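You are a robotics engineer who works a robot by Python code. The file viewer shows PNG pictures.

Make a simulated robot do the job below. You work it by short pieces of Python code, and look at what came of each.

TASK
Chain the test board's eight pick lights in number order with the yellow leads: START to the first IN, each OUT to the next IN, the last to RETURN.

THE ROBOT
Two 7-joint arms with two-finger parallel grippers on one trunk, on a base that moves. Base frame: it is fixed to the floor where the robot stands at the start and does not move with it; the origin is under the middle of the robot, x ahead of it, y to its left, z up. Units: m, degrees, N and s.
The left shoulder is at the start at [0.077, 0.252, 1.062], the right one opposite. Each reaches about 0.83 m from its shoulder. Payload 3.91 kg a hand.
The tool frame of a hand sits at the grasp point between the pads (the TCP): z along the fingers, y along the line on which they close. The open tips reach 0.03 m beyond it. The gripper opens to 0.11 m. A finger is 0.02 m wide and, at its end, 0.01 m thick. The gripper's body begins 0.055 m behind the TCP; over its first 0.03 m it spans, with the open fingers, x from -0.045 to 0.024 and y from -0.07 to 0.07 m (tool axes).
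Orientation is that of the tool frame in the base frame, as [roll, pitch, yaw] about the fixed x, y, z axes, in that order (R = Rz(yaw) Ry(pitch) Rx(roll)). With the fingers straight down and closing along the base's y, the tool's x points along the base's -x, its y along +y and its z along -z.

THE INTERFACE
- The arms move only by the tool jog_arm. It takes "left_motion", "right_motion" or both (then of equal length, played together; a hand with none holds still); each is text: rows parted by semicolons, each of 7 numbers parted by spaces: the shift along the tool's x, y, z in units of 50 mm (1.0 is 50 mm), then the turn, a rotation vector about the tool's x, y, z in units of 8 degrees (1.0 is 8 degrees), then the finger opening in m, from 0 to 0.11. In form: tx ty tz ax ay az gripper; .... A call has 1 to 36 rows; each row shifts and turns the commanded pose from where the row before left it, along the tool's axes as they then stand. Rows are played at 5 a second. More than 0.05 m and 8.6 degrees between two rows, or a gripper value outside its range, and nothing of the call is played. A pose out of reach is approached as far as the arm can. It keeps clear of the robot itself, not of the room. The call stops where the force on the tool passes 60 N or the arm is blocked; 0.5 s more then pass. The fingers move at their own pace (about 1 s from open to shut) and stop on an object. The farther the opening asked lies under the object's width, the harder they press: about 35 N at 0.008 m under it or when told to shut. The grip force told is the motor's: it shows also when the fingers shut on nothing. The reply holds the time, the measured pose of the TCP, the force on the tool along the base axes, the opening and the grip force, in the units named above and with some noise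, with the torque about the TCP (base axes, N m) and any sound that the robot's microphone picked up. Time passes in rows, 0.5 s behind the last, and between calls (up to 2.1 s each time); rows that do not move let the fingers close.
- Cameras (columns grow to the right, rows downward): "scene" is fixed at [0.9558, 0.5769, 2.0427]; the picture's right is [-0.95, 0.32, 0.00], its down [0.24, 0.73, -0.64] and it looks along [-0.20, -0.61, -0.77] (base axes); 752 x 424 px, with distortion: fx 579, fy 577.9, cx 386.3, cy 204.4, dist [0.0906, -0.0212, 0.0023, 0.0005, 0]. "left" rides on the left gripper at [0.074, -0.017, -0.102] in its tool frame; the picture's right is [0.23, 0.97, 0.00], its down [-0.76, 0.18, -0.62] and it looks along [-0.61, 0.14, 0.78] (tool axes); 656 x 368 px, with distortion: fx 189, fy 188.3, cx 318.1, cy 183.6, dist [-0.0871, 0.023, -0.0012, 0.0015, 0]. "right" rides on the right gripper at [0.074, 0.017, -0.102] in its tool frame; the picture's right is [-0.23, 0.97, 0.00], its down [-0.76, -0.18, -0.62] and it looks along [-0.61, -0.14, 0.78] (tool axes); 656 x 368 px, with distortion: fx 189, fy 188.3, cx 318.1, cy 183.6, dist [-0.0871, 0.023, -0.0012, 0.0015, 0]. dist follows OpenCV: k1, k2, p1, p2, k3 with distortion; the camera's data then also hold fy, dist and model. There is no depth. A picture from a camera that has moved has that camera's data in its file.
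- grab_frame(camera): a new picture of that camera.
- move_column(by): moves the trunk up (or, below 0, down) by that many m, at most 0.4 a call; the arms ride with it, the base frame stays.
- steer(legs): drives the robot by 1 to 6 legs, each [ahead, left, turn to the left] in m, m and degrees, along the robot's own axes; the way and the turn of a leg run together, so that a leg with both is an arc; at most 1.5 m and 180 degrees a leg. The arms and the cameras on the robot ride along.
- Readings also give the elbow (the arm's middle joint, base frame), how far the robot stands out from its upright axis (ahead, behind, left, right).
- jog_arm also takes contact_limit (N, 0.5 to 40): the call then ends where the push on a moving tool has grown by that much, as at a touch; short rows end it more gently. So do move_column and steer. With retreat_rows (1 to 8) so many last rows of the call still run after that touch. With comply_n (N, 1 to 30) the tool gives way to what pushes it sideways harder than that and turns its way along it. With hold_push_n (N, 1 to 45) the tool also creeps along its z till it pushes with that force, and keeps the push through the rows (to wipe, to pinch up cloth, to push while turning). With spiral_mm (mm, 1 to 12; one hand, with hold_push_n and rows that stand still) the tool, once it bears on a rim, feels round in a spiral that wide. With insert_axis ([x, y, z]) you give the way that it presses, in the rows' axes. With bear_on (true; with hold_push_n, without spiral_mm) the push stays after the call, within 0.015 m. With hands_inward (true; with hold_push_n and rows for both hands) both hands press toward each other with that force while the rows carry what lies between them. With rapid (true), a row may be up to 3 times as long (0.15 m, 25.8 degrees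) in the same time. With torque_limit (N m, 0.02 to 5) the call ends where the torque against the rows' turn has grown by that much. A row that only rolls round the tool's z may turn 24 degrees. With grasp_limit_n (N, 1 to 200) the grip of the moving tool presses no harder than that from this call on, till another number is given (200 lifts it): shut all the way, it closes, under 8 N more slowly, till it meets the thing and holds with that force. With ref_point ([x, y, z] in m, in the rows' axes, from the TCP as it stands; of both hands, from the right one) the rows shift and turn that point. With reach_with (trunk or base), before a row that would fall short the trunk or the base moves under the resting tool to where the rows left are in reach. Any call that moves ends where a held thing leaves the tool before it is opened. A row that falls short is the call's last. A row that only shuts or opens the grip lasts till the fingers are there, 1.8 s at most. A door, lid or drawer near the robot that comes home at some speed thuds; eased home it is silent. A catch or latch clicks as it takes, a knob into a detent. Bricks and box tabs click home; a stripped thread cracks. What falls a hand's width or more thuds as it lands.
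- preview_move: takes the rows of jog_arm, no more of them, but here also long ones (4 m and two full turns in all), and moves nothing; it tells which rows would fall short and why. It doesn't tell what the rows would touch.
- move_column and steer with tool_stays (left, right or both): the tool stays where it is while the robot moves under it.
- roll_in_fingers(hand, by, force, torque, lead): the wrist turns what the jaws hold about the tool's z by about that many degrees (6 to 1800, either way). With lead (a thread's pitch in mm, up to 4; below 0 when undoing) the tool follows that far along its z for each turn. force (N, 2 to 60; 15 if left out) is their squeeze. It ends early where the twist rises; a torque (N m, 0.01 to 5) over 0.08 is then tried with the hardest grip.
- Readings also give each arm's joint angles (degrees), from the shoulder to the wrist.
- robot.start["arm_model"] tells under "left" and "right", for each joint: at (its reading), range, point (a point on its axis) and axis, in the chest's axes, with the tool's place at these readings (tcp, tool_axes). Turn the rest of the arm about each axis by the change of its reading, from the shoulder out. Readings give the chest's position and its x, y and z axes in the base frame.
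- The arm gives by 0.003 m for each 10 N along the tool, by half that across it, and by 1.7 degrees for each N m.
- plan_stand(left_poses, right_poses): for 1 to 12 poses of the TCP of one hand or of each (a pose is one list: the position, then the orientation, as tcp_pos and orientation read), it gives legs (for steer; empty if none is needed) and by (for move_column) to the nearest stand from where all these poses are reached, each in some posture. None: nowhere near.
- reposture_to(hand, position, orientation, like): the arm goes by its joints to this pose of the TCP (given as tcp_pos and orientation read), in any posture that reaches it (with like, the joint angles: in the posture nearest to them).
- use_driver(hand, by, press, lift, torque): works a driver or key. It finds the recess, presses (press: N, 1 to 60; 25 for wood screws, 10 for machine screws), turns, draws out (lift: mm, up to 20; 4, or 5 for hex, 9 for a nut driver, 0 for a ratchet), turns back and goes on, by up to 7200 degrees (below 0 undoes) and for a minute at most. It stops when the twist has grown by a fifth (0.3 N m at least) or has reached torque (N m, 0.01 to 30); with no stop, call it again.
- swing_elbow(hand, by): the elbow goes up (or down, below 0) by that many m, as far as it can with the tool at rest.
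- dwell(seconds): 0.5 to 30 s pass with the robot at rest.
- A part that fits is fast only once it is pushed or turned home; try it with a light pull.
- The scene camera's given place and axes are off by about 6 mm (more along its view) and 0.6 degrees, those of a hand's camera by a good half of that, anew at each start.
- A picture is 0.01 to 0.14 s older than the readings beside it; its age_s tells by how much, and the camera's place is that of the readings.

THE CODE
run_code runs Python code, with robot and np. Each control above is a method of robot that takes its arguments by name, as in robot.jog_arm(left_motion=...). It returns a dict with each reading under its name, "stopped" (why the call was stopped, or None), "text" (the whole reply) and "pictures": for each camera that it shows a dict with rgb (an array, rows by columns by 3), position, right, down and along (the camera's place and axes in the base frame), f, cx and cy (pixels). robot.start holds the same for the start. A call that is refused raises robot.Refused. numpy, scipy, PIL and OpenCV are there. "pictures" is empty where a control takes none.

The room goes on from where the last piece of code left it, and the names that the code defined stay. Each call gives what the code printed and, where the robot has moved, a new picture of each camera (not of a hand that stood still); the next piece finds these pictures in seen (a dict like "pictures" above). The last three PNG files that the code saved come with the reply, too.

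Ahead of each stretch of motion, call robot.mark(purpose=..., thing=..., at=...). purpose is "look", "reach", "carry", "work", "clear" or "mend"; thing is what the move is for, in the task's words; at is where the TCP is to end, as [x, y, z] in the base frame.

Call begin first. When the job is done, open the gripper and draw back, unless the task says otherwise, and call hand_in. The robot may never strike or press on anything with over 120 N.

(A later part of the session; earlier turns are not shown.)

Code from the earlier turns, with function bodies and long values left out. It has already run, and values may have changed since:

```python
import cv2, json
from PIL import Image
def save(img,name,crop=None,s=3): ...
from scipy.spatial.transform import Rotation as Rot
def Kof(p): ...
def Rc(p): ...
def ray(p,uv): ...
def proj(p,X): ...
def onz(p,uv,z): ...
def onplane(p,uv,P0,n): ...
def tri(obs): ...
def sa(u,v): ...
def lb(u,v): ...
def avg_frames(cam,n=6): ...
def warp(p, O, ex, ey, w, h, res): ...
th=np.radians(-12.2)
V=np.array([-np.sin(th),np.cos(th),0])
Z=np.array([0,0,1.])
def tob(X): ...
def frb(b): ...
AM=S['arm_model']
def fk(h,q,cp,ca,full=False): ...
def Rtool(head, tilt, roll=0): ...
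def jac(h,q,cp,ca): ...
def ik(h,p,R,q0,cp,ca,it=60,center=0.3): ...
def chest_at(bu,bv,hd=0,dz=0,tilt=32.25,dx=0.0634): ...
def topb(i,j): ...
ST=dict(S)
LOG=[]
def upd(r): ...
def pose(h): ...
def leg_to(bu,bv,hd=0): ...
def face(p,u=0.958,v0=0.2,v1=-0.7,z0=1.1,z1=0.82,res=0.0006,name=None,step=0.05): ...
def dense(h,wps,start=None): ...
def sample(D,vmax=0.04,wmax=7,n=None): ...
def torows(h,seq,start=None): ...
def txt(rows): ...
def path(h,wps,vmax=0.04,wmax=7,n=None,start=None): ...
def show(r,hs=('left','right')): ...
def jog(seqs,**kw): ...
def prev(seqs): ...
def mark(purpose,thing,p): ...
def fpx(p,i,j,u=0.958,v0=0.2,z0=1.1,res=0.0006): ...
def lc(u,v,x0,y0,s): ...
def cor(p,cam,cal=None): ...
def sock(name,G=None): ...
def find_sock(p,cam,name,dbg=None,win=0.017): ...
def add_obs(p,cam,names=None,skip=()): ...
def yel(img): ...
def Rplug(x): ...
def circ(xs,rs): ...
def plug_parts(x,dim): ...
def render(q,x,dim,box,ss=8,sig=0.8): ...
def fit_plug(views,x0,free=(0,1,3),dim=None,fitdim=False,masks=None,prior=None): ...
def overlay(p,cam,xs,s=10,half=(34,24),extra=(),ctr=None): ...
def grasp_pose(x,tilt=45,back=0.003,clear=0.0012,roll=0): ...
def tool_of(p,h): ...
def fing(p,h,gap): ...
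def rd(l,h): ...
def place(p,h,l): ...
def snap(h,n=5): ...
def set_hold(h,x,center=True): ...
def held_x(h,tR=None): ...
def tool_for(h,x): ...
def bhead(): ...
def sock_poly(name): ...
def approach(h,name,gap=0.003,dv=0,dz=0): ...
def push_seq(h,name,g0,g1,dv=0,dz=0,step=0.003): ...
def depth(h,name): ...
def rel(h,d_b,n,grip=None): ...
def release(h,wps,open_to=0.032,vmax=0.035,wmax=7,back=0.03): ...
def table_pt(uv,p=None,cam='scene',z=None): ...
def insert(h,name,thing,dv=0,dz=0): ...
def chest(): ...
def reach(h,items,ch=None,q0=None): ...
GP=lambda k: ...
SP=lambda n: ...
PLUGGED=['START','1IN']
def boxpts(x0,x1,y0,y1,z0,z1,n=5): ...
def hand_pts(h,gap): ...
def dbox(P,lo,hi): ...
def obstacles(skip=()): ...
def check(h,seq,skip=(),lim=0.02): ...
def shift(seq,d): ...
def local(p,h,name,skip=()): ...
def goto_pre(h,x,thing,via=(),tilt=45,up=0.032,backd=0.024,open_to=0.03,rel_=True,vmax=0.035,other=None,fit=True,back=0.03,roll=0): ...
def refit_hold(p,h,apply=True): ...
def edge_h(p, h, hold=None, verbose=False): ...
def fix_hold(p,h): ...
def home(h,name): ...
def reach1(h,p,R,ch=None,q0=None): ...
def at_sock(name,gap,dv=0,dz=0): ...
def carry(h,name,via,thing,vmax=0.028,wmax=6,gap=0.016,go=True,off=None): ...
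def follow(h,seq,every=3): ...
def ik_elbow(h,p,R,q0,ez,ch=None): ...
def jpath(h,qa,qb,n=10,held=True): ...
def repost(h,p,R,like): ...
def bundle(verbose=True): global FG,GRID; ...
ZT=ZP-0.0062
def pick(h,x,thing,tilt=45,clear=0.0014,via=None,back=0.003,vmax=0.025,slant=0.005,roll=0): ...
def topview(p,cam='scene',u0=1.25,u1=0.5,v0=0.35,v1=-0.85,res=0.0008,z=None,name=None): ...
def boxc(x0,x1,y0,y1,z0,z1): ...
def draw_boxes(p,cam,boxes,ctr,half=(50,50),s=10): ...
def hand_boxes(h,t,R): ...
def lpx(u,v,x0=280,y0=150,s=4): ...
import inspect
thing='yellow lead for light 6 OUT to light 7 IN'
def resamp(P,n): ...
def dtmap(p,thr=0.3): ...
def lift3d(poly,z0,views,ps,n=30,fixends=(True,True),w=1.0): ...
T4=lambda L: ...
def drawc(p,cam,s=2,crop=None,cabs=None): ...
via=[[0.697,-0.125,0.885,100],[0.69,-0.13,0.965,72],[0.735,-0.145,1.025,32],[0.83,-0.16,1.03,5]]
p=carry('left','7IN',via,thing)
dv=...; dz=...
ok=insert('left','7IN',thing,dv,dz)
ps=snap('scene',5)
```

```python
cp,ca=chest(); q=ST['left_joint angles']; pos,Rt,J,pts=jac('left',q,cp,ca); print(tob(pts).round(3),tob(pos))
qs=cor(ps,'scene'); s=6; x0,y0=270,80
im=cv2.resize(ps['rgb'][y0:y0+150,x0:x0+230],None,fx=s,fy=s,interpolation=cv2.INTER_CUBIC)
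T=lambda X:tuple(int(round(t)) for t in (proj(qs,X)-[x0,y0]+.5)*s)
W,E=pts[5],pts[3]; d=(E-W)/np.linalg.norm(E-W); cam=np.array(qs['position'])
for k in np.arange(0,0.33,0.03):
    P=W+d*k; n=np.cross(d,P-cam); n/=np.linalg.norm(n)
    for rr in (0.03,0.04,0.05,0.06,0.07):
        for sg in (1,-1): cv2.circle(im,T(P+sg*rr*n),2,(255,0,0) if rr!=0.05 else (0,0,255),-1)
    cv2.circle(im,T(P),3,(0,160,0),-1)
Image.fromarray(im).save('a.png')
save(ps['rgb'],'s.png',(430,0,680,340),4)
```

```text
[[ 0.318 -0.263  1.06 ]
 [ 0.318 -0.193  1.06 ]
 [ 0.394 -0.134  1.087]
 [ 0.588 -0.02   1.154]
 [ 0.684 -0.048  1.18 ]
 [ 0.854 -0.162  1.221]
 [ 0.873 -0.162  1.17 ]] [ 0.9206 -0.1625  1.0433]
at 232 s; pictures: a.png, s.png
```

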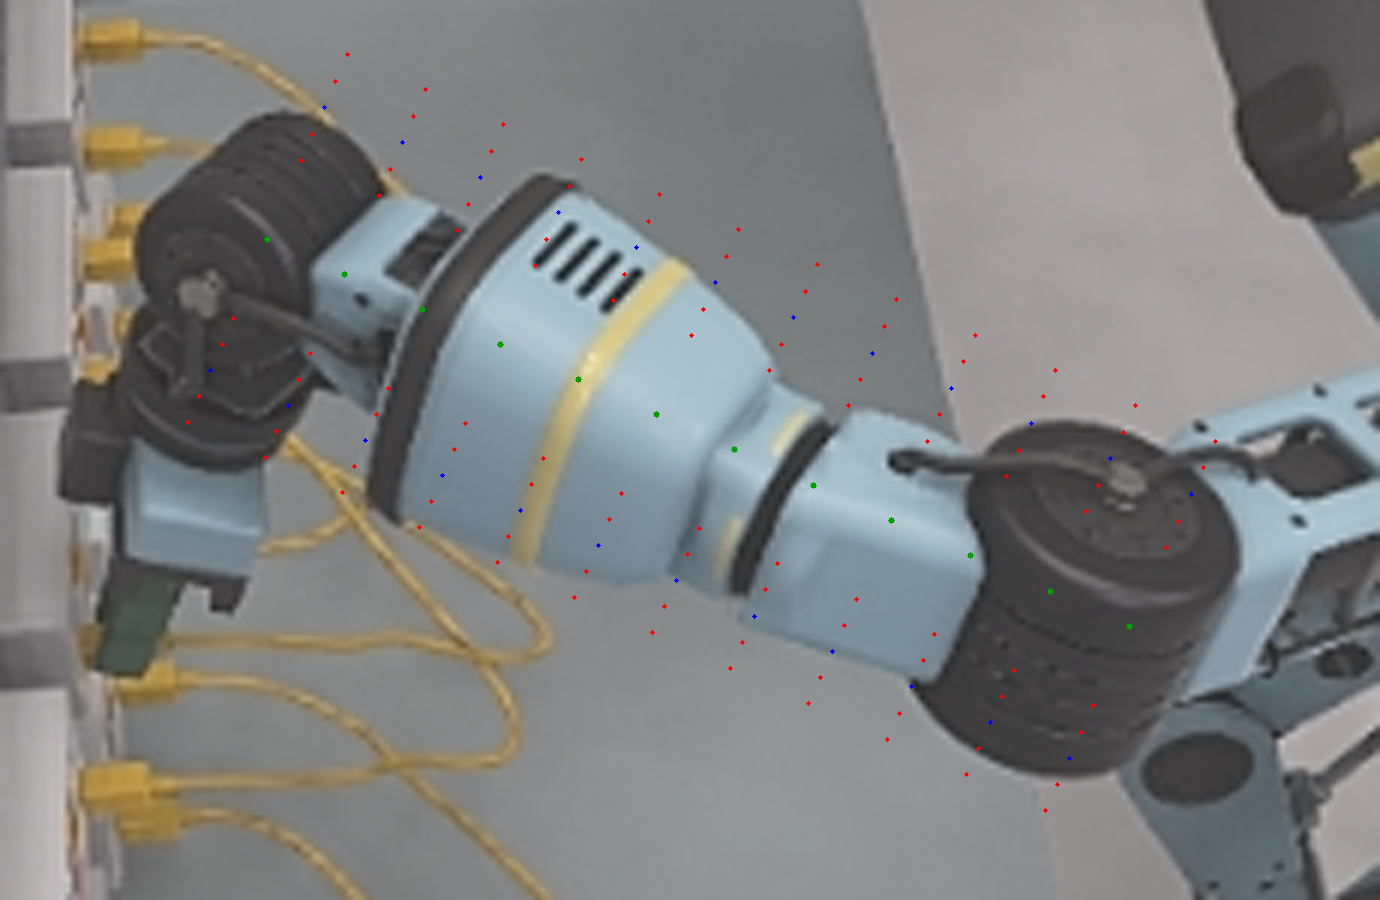

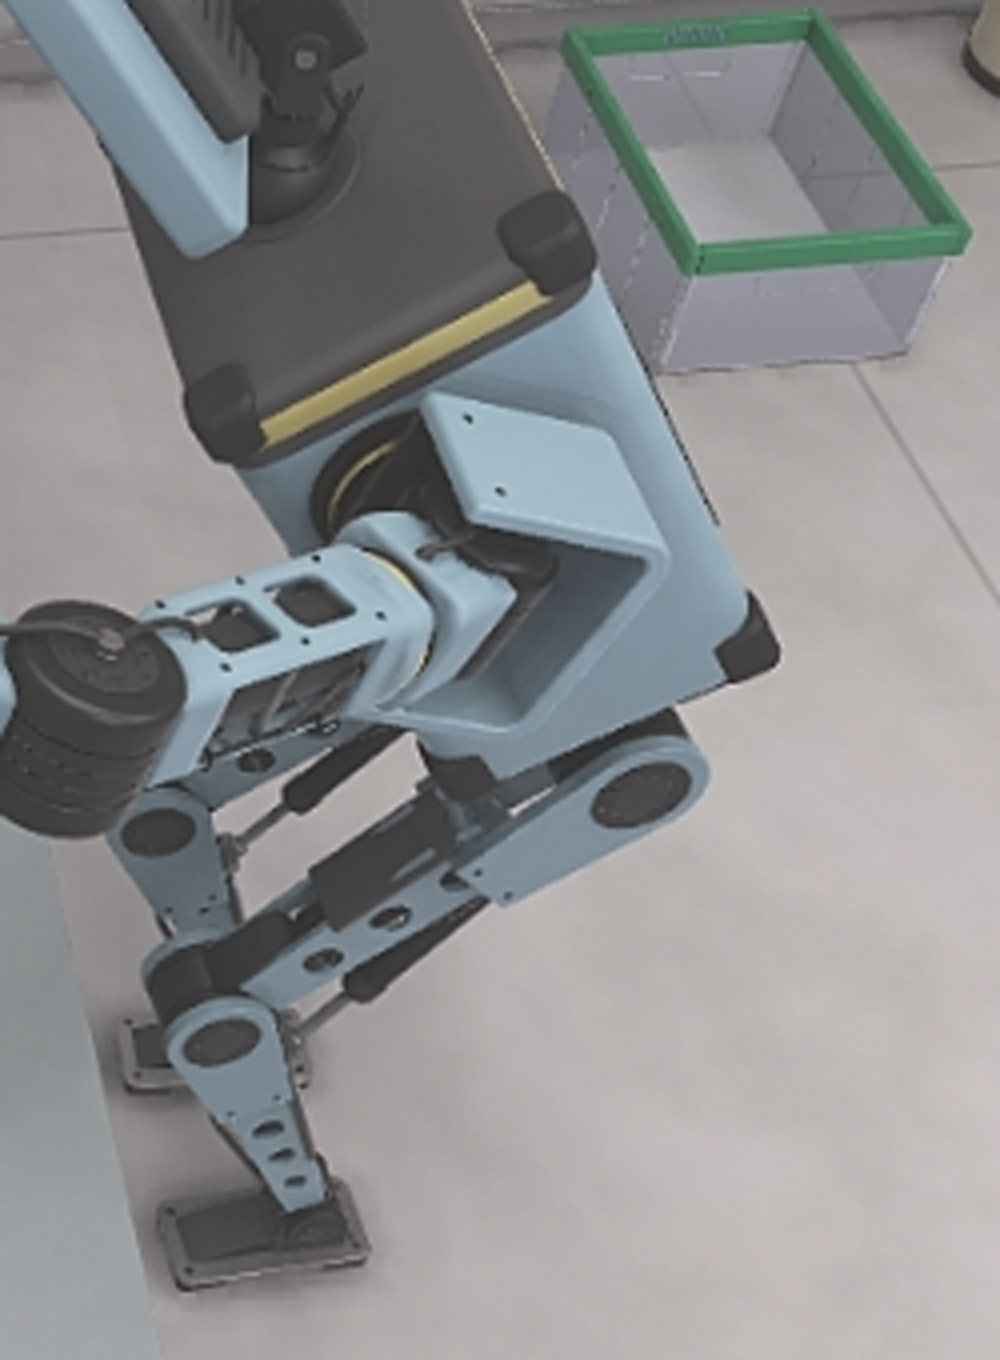

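```python
PLATE=([0.975,-0.60,0.8],[0.992,0.19,1.088]); MODS=([0.944,-0.57,0.885],[0.98,0.17,1.066]); WALL=([1.225,-2,0],[1.5,2,3])
def arm_pts(h,q,ch):
    pos,Rt,J,pts=jac(h,q,*ch); W=pts[5]; d=pts[4]-W; d/=np.linalg.norm(d)
    a=np.cross(d,[0.3,0.5,0.8]); a/=np.linalg.norm(a); b=np.cross(d,a); an=np.linspace(0,2*np.pi,24,endpoint=False)
    ring=np.cos(an)[:,None]*a+np.sin(an)[:,None]*b
    fore=np.vstack([W+d*s+ring*r for s,r in zip(np.arange(0,0.30,0.01),np.interp(np.arange(0,0.30,0.01),[0,.05,.06,.125,.18,.3],[.036,.036,.063,.063,.045,.045]))])
    ax6=J[3:,5]; a=np.cross(ax6,d); ring=np.cos(an)[:,None]*a+np.sin(an)[:,None]*d
    drum=np.vstack([W+ax6*s+ring*0.03 for s in (-0.05,0,0.05)])
    return pos,Rt,pts,fore,drum
def clr(h,q,ch,gap=0.02):
    pos,Rt,pts,fore,drum=arm_pts(h,q,ch); out={}
    parts={'fore':fore,'drum':drum}; parts.update({k:v@Rt.T+pos for k,v in hand_pts(h,gap).items()})
    for k,P in parts.items():
        P=tob(P); out[k]=(min(dbox(P,*PLATE),dbox(P,*MODS)),dbox(P,*WALL))
    return out
def best_post(h,p,R,ch,q0,show_=True):
    rg=np.array(AM[h]['range']); res_=[]; q=np.array(q0,float)
    for ez in np.arange(1.15,1.50,0.025):
        q,e=ik_elbow(h,p,R,q,ez,ch); q,e,mg,pts=ik(h,p,R,q,*ch,it=9,center=0)
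        if e<0.001:
            c=clr(h,q,ch); res_.append((min(v[0] for v in c.values()),min(v[1] for v in c.values()),pts[3][2],mg,q.copy(),min(c,key=lambda k:c[k][0]),tob(pts[3])))
    if not res_: print('  none'); return None
    b=max(res_,key=lambda r:r[0])
    if show_: print('  clear %.3f (%s) wall %.3f margin %.0f'%(b[0],b[5],b[1],b[3]),b[4].round(),'elb',b[6].round(3))
    return b
def pinch_pose(u,v,head,tilt,clear=0.001):
    R=Rtool(head,tilt); low=0.01*abs(np.sin(np.radians(tilt)))
    return frb([u,v,ZT+clear+low])-0.03*R[:,2],R
for bu,tl,dx in ((0.47,32,0.063),(0.51,32,0.063),(0.55,32,0.063),(0.5,15,0.063)):
    ch=chest_at(bu,-0.30,dz=0.19,tilt=tl,dx=dx); print(bu,tl)
    for t in (-10,-20): print(' L',t,end=''); best_post('left',*pinch_pose(1.08,-0.214,-15,t),ch,[150,30,-110,60,100,-70,20])
    for t in (0,10): print(' R',t,end=''); best_post('right',*pinch_pose(1.15,-0.384,0,t),ch,[150,30,-110,60,100,-70,20])
```

```text
0.47 32
 L -10  clear 0.000 (fore) wall 0.054 margin 25 [105.   2. -94.  39.  86. -83.  23.] elb [ 0.868 -0.065  1.15 ]
 L -20  none
 R 0  none
 R 10  clear 0.000 (fore) wall 0.046 margin 28 [105.   5. -94.  43.  75. -66.  43.] elb [ 0.868 -0.551  1.15 ]
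0.51 32
 L -10  clear 0.006 (cam) wall 0.053 margin 2 [ 126.   -2. -145.   59.  136.  -57.   24.] elb [ 0.923 -0.077  1.25 ]
 L -20  clear 0.020 (fore) wall 0.019 margin 0 [ 118.   -8. -147.   38.  144.  -75.   14.] elb [ 0.915 -0.109  1.205]
 R 0  clear 0.028 (fore) wall 0.023 margin 0 [ 122.   -5. -147.   45.  137.  -54.   33.] elb [ 0.92  -0.509  1.226]
 R 10  clear 0.015 (fore) wall 0.046 margin 0 [ 127.   -1. -147.   62.  121.  -39.   51.] elb [ 0.923 -0.528  1.258]
0.55 32
 L -10  clear 0.006 (cam) wall 0.050 margin 23 [ 120.   10. -124.   73.  108.  -64.   41.] elb [ 0.961 -0.014  1.225]
 L -20  clear 0.030 (cam) wall 0.016 margin 26 [ 116.    5. -121.   58.  114.  -77.   31.] elb [ 0.96  -0.043  1.2  ]
 R 0  clear 0.049 (fore) wall 0.019 margin 0 [ 128.   -1. -147.   62.  131.  -46.   43.] elb [ 0.963 -0.528  1.261]
 R 10  clear 0.030 (fore) wall 0.046 margin 0 [ 131.    1. -147.   75.  111.  -36.   64.] elb [ 0.963 -0.54   1.281]
0.5 15
 L -10  clear 0.006 (cam) wall 0.054 margin 0 [ 108.   -3. -147.   55.  139.  -58.   22.] elb [ 0.914 -0.084  1.247]
 L -20  clear 0.011 (fore) wall 0.019 margin 0 [  98.   -9. -147.   30.  144.  -78.   12.] elb [ 0.902 -0.119  1.192]
 R 0  clear 0.023 (fore) wall 0.024 margin 0 [ 102.   -6. -147.   39.  138.  -56.   31.] elb [ 0.91  -0.502  1.216]
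 R 10  clear 0.012 (fore) wall 0.046 margin 0 [ 109.   -2. -147.   58.  123.  -40.   48.] elb [ 0.915 -0.524  1.253]
at 232 s; pictures: none, as the robot has not moved
```

```python
rows=[]
for L in LOG:
    if 'chest position' not in L: continue
    x_,y_,a_=L['robot x, y, heading']; c=np.array(L['chest position']); a_=np.radians(a_)
    rows.append((L['trunk travel left (down, up)'][1],c[2],np.degrees(np.arcsin(-L['chest axes'][0][2])),(c[0]-x_)*np.cos(a_)+(c[1]-y_)*np.sin(a_)))
rows=np.array(rows)
for k in np.unique(rows[:,0]): m=rows[:,0]==k; print(k,m.sum(),rows[m].mean(0).round(4))
def P6(p,R): return [float(t) for t in np.r_[p,Rot.from_matrix(R).as_euler('xyz',degrees=True)]]
for name,kw in (('both',dict(left_poses=[P6(*pinch_pose(1.08,-0.214,-15,-18))],right_poses=[P6(*pinch_pose(1.15,-0.384,0,0))])),
   ('both+high',dict(left_poses=[P6(*pinch_pose(1.08,-0.214,-15,-18)),P6(frb([1.0,-0.2,1.42]),Rtool(-15,10))],right_poses=[P6(*pinch_pose(1.15,-0.384,0,0)),P6(frb([1.0,-0.4,1.42]),Rtool(0,10))]))):
    r=robot.plan_stand(**kw); print(name,r['text'])
```

```text
0.184 7 [ 0.184   1.0776 31.9447  0.0547]
0.185 9 [ 0.185   1.0762 32.016   0.0546]
0.186 14 [ 0.186   1.0765 32.0262  0.0544]
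0.189 43 [ 0.189   1.0728 32.2344  0.0556]
0.19 13 [ 0.19    1.0727 32.2641  0.0569]
0.192 18 [ 0.192   1.0711 32.3466  0.0602]
both legs: None
by: None
both+high legs: None
by: None
at 232 s; pictures: scene
```

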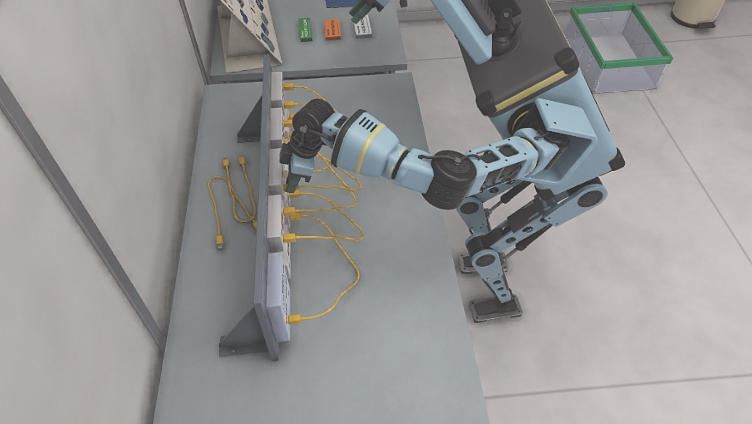

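```python
def stand_of(r):
    if r.get('legs') is None: return None
    x_,y_,a_=ST['robot x, y, heading']; a_=np.radians(a_)
    for ah,lf,tn in r['legs']:
        phi=np.radians(tn); m=a_+phi/2; k=np.sinc(phi/2/np.pi)
        x_+=k*(ah*np.cos(m)-lf*np.sin(m)); y_+=k*(ah*np.sin(m)+lf*np.cos(m)); a_+=phi
    return tob([x_,y_,0])[:2].round(3),round(np.degrees(a_-th),1),r['by']
for u_ in (0.95,1.0,1.05,1.1,1.15,1.2):
    for hd in (0,):
        r=robot.plan_stand(left_poses=[P6(*pinch_pose(u_,-0.214,hd,0))]); print('L',u_,stand_of(r))
for u_ in (1.0,1.1,1.2,1.3):
    r=robot.plan_stand(left_poses=[P6(frb([u_,-0.214,1.2]),Rtool(0,0))]); print('L high',u_,stand_of(r))
r=robot.plan_stand(right_poses=[P6(*pinch_pose(1.15,-0.384,0,0))]); print('R',stand_of(r))
r=robot.plan_stand(right_poses=[P6(*pinch_pose(1.15,-0.384,0,15))]); print('R15',stand_of(r))
```

```text
L 0.95 (array([ 0.39, -0.45]), np.float64(-0.4), 0.0)
L 1.0 (array([ 0.465, -0.451]), np.float64(-0.4), 0.0)
L 1.05 (array([ 0.465, -0.451]), np.float64(-0.4), 0.0)
L 1.1 (array([ 0.391, -0.375]), np.float64(-30.4), 0.0)
L 1.15 (array([ 0.391, -0.375]), np.float64(-30.4), 0.0)
L 1.2 None
L high 1.0 (array([ 0.465, -0.451]), np.float64(-15.4), 0.1)
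L high 1.1 (array([ 0.465, -0.451]), np.float64(-15.4), 0.1)
L high 1.2 None
L high 1.3 None
R (array([ 0.392, -0.225]), np.float64(29.6), 0.0)
R15 (array([ 0.391, -0.3  ]), np.float64(29.6), 0.0)
at 232 s; pictures: scene
```

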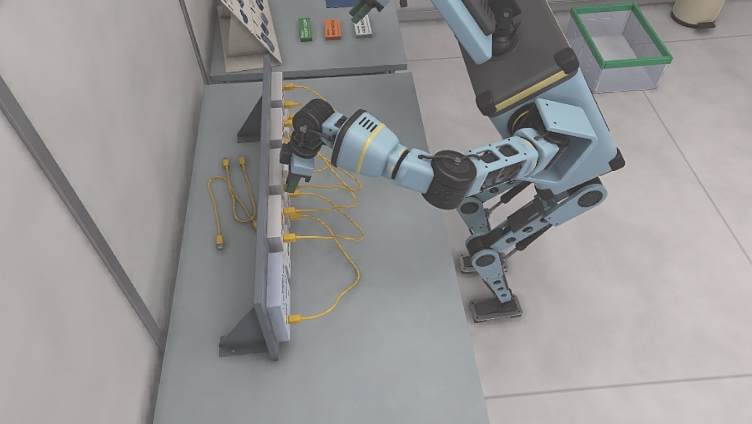

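```python
h='left'
seq=release(h,[(frb([0.86,-0.20,1.085]),Rtool(-4,20)),(frb([0.77,-0.33,1.07]),Rtool(-12,14),0.02)],open_to=0.028,vmax=0.035,back=0.025)
check(h,seq[1:]); pv=prev({h:seq}); follow(h,seq,3)
if 'every row is in reach' in pv['text']:
    mark('clear',thing,seq[-1][0]); r=jog({h:seq})
    mark('reach','yellow leads behind the board',pose('left')[0]+0.19*Z)
    r=upd(robot.move_column(by=0.19)); show(r); print(r['text'][r['text'].find('trunk'):])
    ps=snap('scene',4); save(ps['rgb'],'s.png',(380,0,680,360),4)
```

```text
close: {('finger', 'mods'): (0.0082, 0), ('finger', '7IN'): (0.0087, 0)}
10 rows: every row is in reach
0 0.0 [141.  36. -93.  69.  90. -85.  33.] elb [ 0.59 -0.02  1.15] wr [ 0.85 -0.16  1.22]
3 0.0 [143.  39. -87.  81.  91. -93.  39.] elb [ 0.58 -0.01  1.16] wr [ 0.8  -0.19  1.26]
6 0.0 [143.  37. -83.  93.  95. -97.  49.] elb [ 0.58 -0.02  1.16] wr [ 0.75 -0.26  1.26]
9 0.0 [142.  30. -83.  97.  98. -97.  56.] elb [ 0.6  -0.05  1.17] wr [ 0.73 -0.32  1.25]
t 235.2 stopped: None
left tcp_b [ 0.768  -0.3301  1.0674] head -11.9 tilt 13.9 roll 0.3 F_b [-0.4 -0.5  0.9] T_b [ 0.    0.   -0.03] gap 0.0241 grip 0.1 q [147.7, 30.8, -89.9, 97.9, 101.8, -92.2, 55.9] elb [ 0.589 -0.05   1.191]
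left joints allow a turn about the tool's z of: [220.0, -120.0]
t 238.2 stopped: None
left tcp_b [ 0.7694 -0.329   1.2564] head -12.1 tilt 13.4 roll -0.1 F_b [-0.8  0.4  0.8] T_b [-0.03 -0.01 -0.01] gap 0.0196 grip 0.1 q [103.6, 21.8, -66.8, 80.0, 81.4, -106.6, 44.0] elb [ 0.56  -0.098  1.305]
right tcp_b [ 0.7058 -0.854   1.2267] head 5.1 tilt 44.9 roll 0.4 F_b [0.2 0.2 0.3] T_b [-0.01  0.06 -0.01] gap 0.0302 grip 0.0 q [68.6, 77.1, -38.1, 117.2, 72.3, -75.1, 31.3] elb [ 0.334 -1.02   1.235]
trunk travel left (down, up): [-0.513, 0.001]
robot x, y, heading: [0.1396, -0.49, -12.6]
stands out: [0.561, 0.28, 0.429, 0.646]
chest position: [0.1256, -0.483, 1.261]
chest axes: [[0.9688, -0.2124, -0.1278], [0.2142, 0.9768, 0.0], [0.1248, -0.0274, 0.9918]]
at 238 s; pictures: scene, right, left, s.png
```

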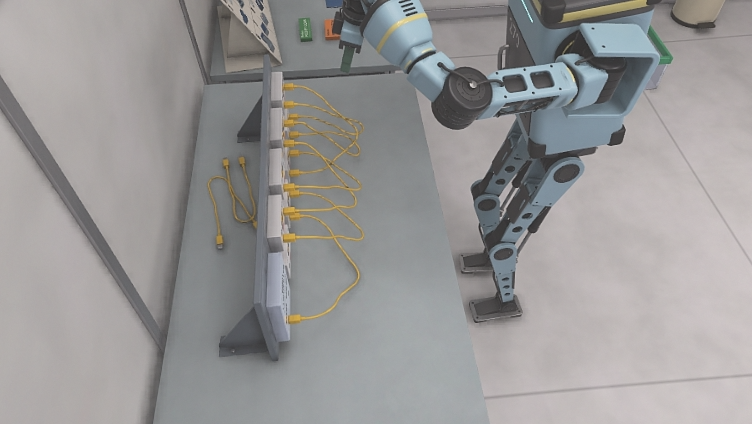

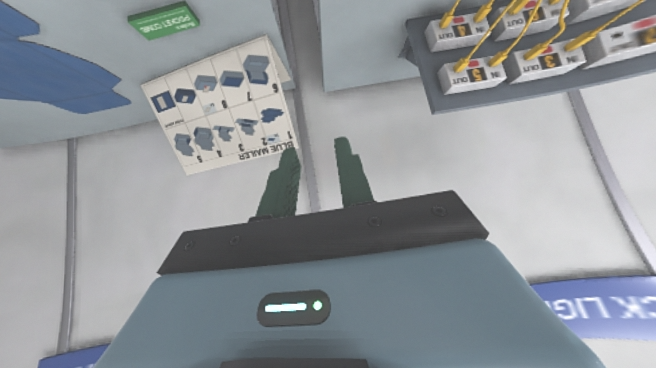

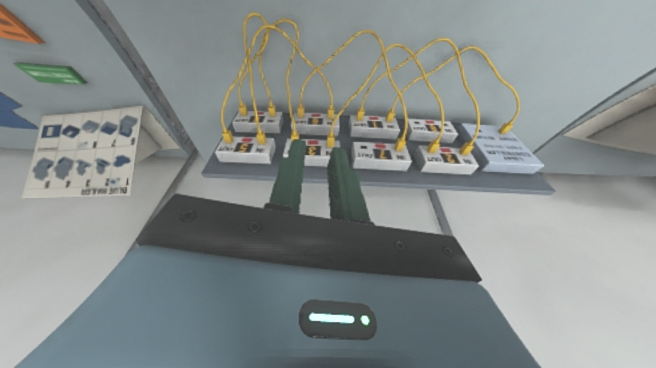

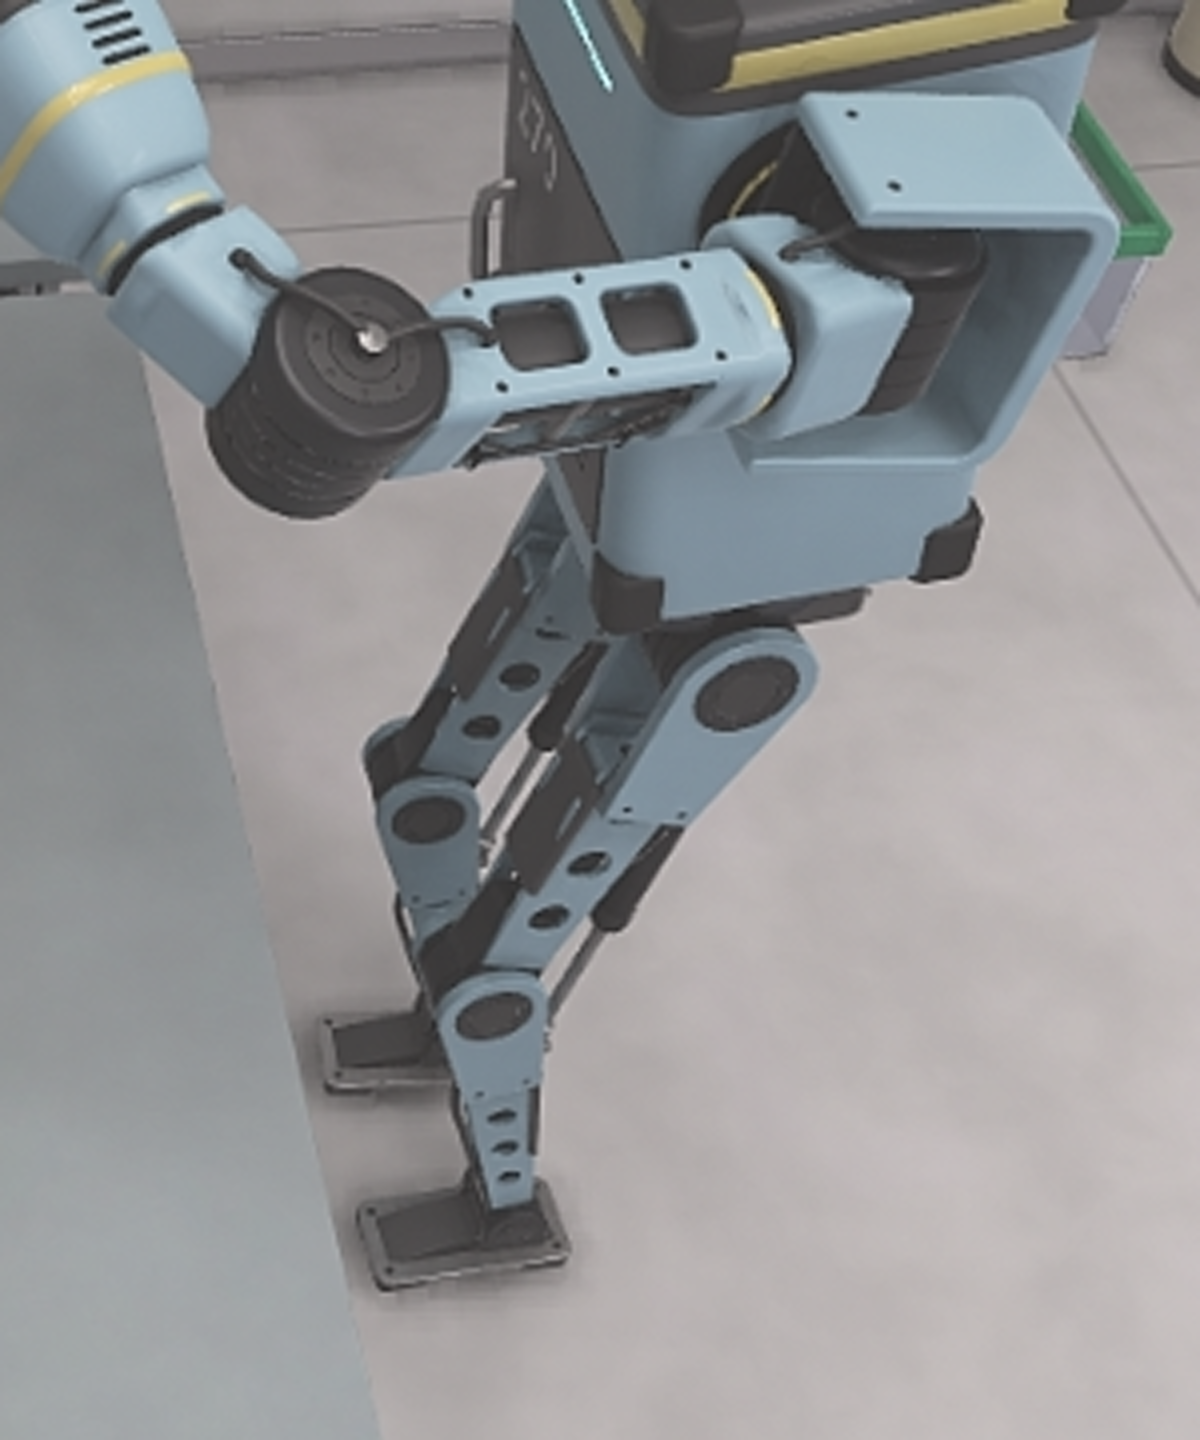

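```python
cpA,caA=np.array([0.1997,-0.4985,1.0704]),np.array([[0.8247,-0.1813,-0.5357],[0.2147,0.9767,0.0],[0.5232,-0.1151,0.8444]])
cpB,caB=chest(); caB=np.array(caB)
qs=cor(ps,'scene')
def tri_ch(a,b):
    A=np.zeros((3,3)); bb=np.zeros(3); rs=[]
    for uv,cp_,ca_ in (((a[0]/4+430,a[1]/4),cpA,caA),((b[0]/4+380,b[1]/4),cpB,caB)):
        o,d=ray(qs,uv); o=ca_@(o-cp_); d=ca_@d; M=np.eye(3)-np.outer(d,d); A+=M; bb+=M@o; rs.append((o,d))
    X=np.linalg.solve(A,bb); return X,[round(float(np.linalg.norm(np.cross(X-o,d))),4) for o,d in rs]
base=np.r_[ST['robot x, y, heading'][:2],0]
for n,a,b in (('bot front',(468,785),(628,605)),('bot rear',(755,655),(950,548)),('hip',(640,793),(745,692)),('top front',(225,415),(690,45))):
    X,e=tri_ch(a,b); print(n,X.round(3),e,'now',(tob(cpB+caB.T@X)-tob(base)).round(3),'before',(tob(cpA+caA.T@X)-tob(base)).round(3))
for vv in (0.13,0.15,0.17):
    print(vv,[(tob(onplane(qs,uv,base+V*vv,V))-tob(base)).round(3).tolist() for uv in ((493/4+380,1015/4),(222/4+430,1040/4),(745/4+380,692/4),(520/4+380,1228/4))])
print([ (table_pt(uv,ps,'scene',0.02)-tob(base)).round(3) for uv in ((360/4+380,1210/4),(385/4+380,1280/4),(570/4+380,1245/4),(322/4+380,1020/4))])
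pr=snap('right',3); save(robot.start['pictures']['right']['rgb'],'r0.png',None,2); save(robot.start['pictures']['left']['rgb'],'l0.png',None,2)
```

```text
bot front [ 0.097  0.17  -0.307] [0.0027, 0.0027] now [0.042 0.174 0.945] before [-0.021  0.175  0.759]
bot rear [-0.112  0.17  -0.304] [0.0021, 0.0021] now [-0.165  0.174  0.973] before [-0.197  0.175  0.873]
hip [-0.001  0.148 -0.438] [0.0008, 0.0008] now [-0.071  0.152  0.826] before [-0.174  0.153  0.701]
top front [0.095 0.152 0.106] [0.0022, 0.0022] now [0.093 0.156 1.354] before [0.198 0.156 1.109]
0.13 [[0.039, 0.13, 0.412], [0.097, 0.13, 0.384], [-0.084, 0.13, 0.8], [-0.046, 0.13, 0.037]]
0.15 [[0.049, 0.15, 0.442], [0.106, 0.15, 0.414], [-0.072, 0.15, 0.823], [-0.034, 0.15, 0.074]]
0.17 [[0.059, 0.17, 0.472], [0.115, 0.17, 0.445], [-0.06, 0.17, 0.846], [-0.023, 0.17, 0.111]]
[array([0.101, 0.084, 0.02 ]), array([0.093, 0.162, 0.02 ]), array([-0.094,  0.144,  0.02 ]), array([ 0.092, -0.145,  0.02 ])]
at 238 s; pictures: r0.png, l0.png
```

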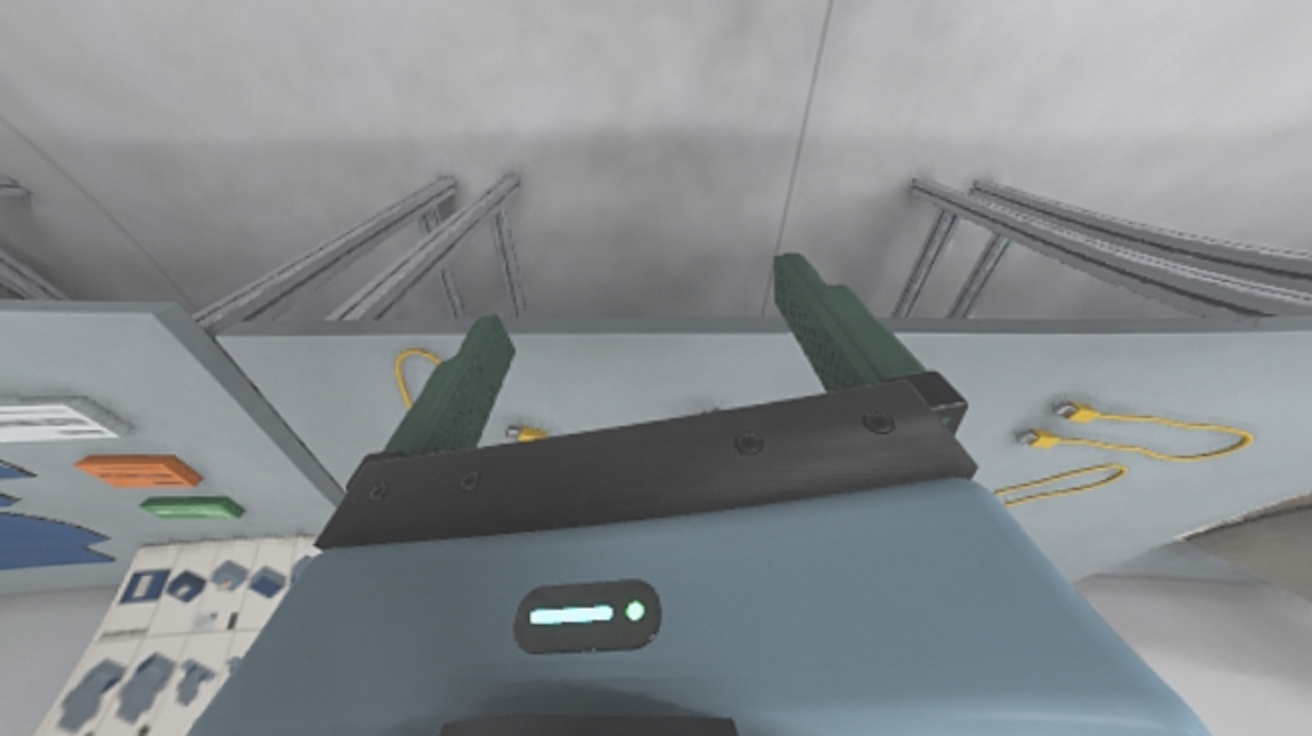

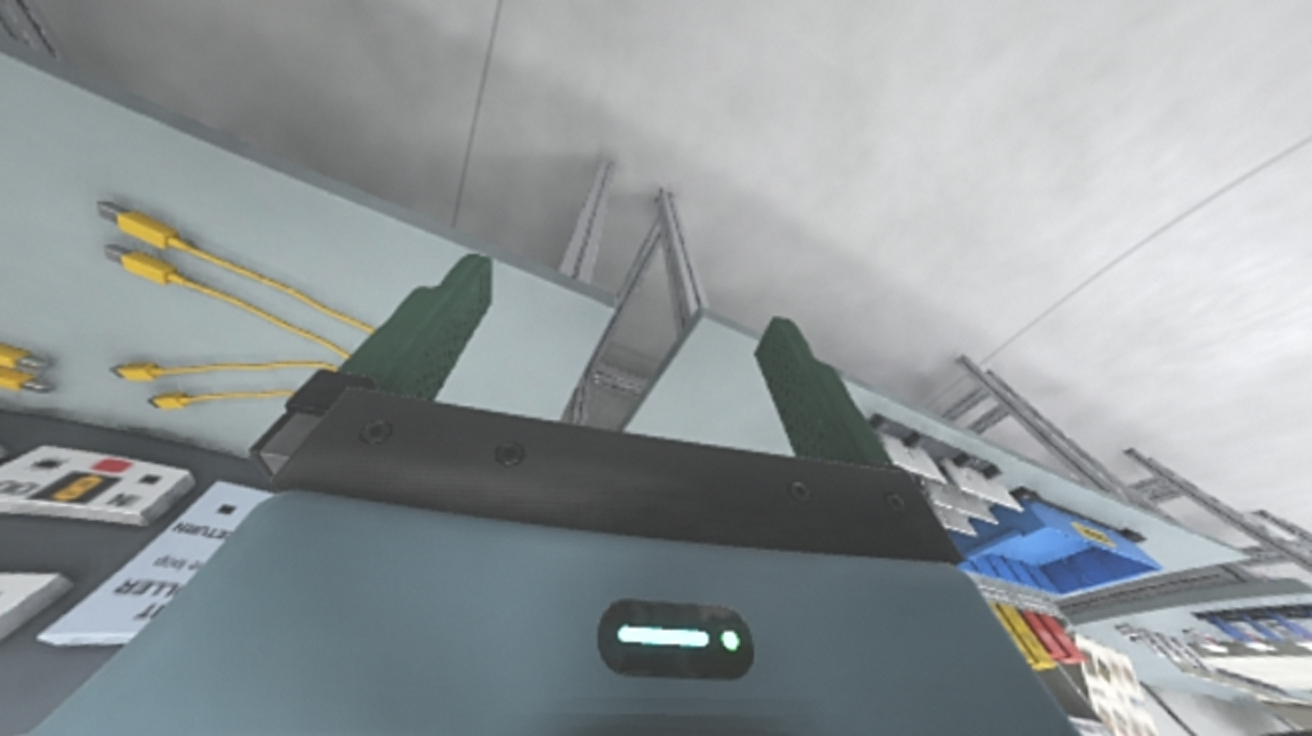

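```python
def ch_top(bu,bv,hd): return chest_at(bu,bv,hd,dz=0.1892,tilt=7.34,dx=-0.015)
def sweep(h,p,R,ch,q0):
    q=np.array(q0,float); out=[]
    for ez in np.arange(1.15,1.45,0.03):
        q,e=ik_elbow(h,p,R,q,ez,ch); q,e,mg,pts=ik(h,p,R,q,*ch,it=9,center=0)
        if e<0.001 and (not out or pts[3][2]>out[-1][0]+0.005):
            c=clr(h,q,ch); out.append((pts[3][2],c['fore'][0],mg,q.round()))
    print('   other %s'%{k:(round(v[0],3),round(v[1],3)) for k,v in c.items() if k!='fore' and min(v)<0.04} if out else '   none')
    for o in out[1::2]+out[-1:]: print('     ez %.3f fore %.3f mg %.0f'%o[:3],o[3])
for hd in (60,75,90):
    a=np.radians(hd); bu=0.549-0.025-(0.0*np.cos(a)+0.16*np.sin(a)); bv=-0.30+0.252*np.cos(a)
    ch=ch_top(bu,bv,hd); print(hd,round(bu,3),round(bv,3),'shoulder',tob(jac('right',np.zeros(7),*ch)[3][1]).round(3))
    for t in (-16,): print(' I',t); sweep('right',*pinch_pose(1.08,-0.214,-15,t),ch,[90,70,-90,60,90,-70,20])
    for t in (0,6): print(' H',t); sweep('right',*pinch_pose(1.15,-0.384,0,t),ch,[90,70,-90,60,90,-70,20])
```

```text
60 0.385 -0.174 shoulder [ 0.606 -0.296  1.258]
 I -16
   other {'drum': (np.float64(0.097), np.float64(0.037)), 'cam': (np.float64(0.029), np.float64(0.156)), 'wrist': (np.float64(0.08), np.float64(0.034))}
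     ez 1.180 fore 0.004 mg 40 [ 35.  77. -49.  64. 102. -75.  54.]
     ez 1.240 fore 0.025 mg 11 [  99.   76. -136.   64.  128.  -61.   47.]
     ez 1.249 fore 0.028 mg 0 [ 106.   74. -147.   64.  134.  -59.   44.]
 H 0
   other {'motor': (np.float64(0.178), np.float64(0.03)), 'wrist': (np.float64(0.122), np.float64(0.039))}
     ez 1.270 fore 0.036 mg 18 [-47. 102. -12.  60. 146. -43.   9.]
     ez 1.279 fore 0.042 mg 0 [-53. 108. -18.  60. 164. -40.  -1.]
 H 6
   other {'motor': (np.float64(0.165), np.float64(0.039))}
     ez 1.240 fore 0.007 mg 18 [  95.   95. -129.   68.  104.  -48.   29.]
     ez 1.298 fore 0.033 mg 0 [-44. 109. -28.  68. 164. -29.   0.]
     ez 1.298 fore 0.033 mg 0 [-44. 109. -28.  68. 164. -29.   0.]
75 0.369 -0.235 shoulder [ 0.614 -0.295  1.258]
 I -16
   other {'cam': (np.float64(0.029), np.float64(0.156)), 'wrist': (np.float64(0.08), np.float64(0.034))}
     ez 1.240 fore 0.027 mg 21 [  90.   93. -126.   67.  125.  -61.   49.]
     ez 1.287 fore 0.041 mg 0 [-44. 106. -21.  67. 164. -50.  30.]
     ez 1.287 fore 0.041 mg 0 [-44. 106. -21.  67. 164. -50.  30.]
 H 0
   other {'motor': (np.float64(0.178), np.float64(0.03)), 'wrist': (np.float64(0.122), np.float64(0.039))}
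     ez 1.180 fore 0.000 mg 14 [ 124.  117. -133.   63.   88.  -68.   26.]
     ez 1.240 fore 0.024 mg 15 [  96.  107. -132.   63.  114.  -52.   22.]
     ez 1.286 fore 0.045 mg 0 [  6. 100. -78.  63. 164. -38.  -0.]
     ez 1.286 fore 0.045 mg 0 [  6. 100. -78.  63. 164. -38.  -0.]
 H 6
   other {'motor': (np.float64(0.165), np.float64(0.039))}
     ez 1.180 fore 0.000 mg 17 [ 121.  121. -130.   71.   81.  -63.   31.]
     ez 1.240 fore 0.007 mg 18 [  97.  112. -129.   71.  101.  -48.   31.]
     ez 1.300 fore 0.034 mg 11 [ 23. 103. -91.  71. 153. -28.   8.]
     ez 1.300 fore 0.034 mg 11 [ 23. 103. -91.  71. 153. -28.   8.]
90 0.364 -0.3 shoulder [ 0.616 -0.295  1.258]
 I -16
   other {'cam': (np.float64(0.029), np.float64(0.156)), 'wrist': (np.float64(0.08), np.float64(0.034))}
     ez 1.180 fore 0.005 mg 13 [ 123.  118. -134.   68.  101.  -75.   56.]
     ez 1.240 fore 0.027 mg 16 [  96.  108. -131.   68.  125.  -61.   49.]
     ez 1.289 fore 0.042 mg 0 [ 22. 100. -88.  68. 164. -49.  30.]
     ez 1.289 fore 0.042 mg 0 [ 22. 100. -88.  68. 164. -49.  30.]
 H 0
   other {'motor': (np.float64(0.178), np.float64(0.03)), 'wrist': (np.float64(0.122), np.float64(0.039))}
     ez 1.180 fore 0.000 mg 16 [ 116.  131. -123.   63.   87.  -68.   26.]
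     ez 1.240 fore 0.024 mg 14 [  97.  123. -133.   63.  113.  -52.   23.]
     ez 1.287 fore 0.046 mg 0 [  63.  108. -137.   63.  164.  -38.   -0.]
     ez 1.287 fore 0.046 mg 0 [  63.  108. -137.   63.  164.  -38.   -0.]
 H 6
   other {'motor': (np.float64(0.165), np.float64(0.039))}
     ez 1.180 fore 0.000 mg 11 [ 114.  136. -121.   71.   81.  -63.   32.]
     ez 1.240 fore 0.007 mg 18 [  97.  128. -129.   71.  101.  -48.   31.]
     ez 1.300 fore 0.034 mg 14 [  65.  113. -133.   71.  150.  -29.   10.]
     ez 1.300 fore 0.034 mg 14 [  65.  113. -133.   71.  150.  -29.   10.]
at 238 s; pictures: none, as the robot has not moved
```

```python
leg=leg_to(0.363,-0.235,75); print(leg)
mark('reach','yellow leads behind the board',frb([0.875,0.11,1.227]))
r=upd(robot.steer(legs=[leg])); show(r); print(r['text'][r['text'].find('trunk'):])
print(tob(np.r_[ST['robot x, y, heading'][:2],0]),ST['robot x, y, heading'][2]-np.degrees(th))
print('shoulder',tob(jac('right',np.zeros(7),*chest())[3][1]))
ps=snap('scene',4); save(ps['rgb'],'s.png',(180,0,620,400),3)
```

```text
[0.24509674291841912, 0.10333350407305023, 75.39999999999999]
t 242.3 stopped: None
left tcp_b [0.3841 0.3074 1.258 ] head 63.2 tilt 13.5 roll -0.1 F_b [0.4 0.4 0.3] T_b [-0.01 -0.    0.  ] gap 0.0196 grip 0.1 q [103.7, 21.8, -66.9, 80.1, 81.4, -106.6, 44.1] elb [0.105 0.167 1.305]
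right tcp_b [0.8766 0.1148 1.2296] head 80.4 tilt 44.9 roll 0.4 F_b [ 0.1 -0.1  0. ] T_b [-0.    0.01 -0.02] gap 0.0302 grip 0.0 q [68.6, 77.3, -38.1, 117.3, 72.4, -75.1, 31.3] elb [ 0.939 -0.287  1.236]
trunk travel left (down, up): [-0.513, 0.002]
robot x, y, heading: [0.305, -0.3033, 62.9]
stands out: [0.56, 0.28, 0.429, 0.646]
chest position: [0.2955, -0.3168, 1.2614]
chest axes: [[0.4525, 0.8827, -0.1271], [-0.8899, 0.4562, -0.0002], [0.0578, 0.1132, 0.9919]]
[ 0.3622 -0.232   0.    ] 75.1
shoulder [ 0.6044 -0.293   1.2589]
at 242 s; pictures: scene, right, left, s.png
```

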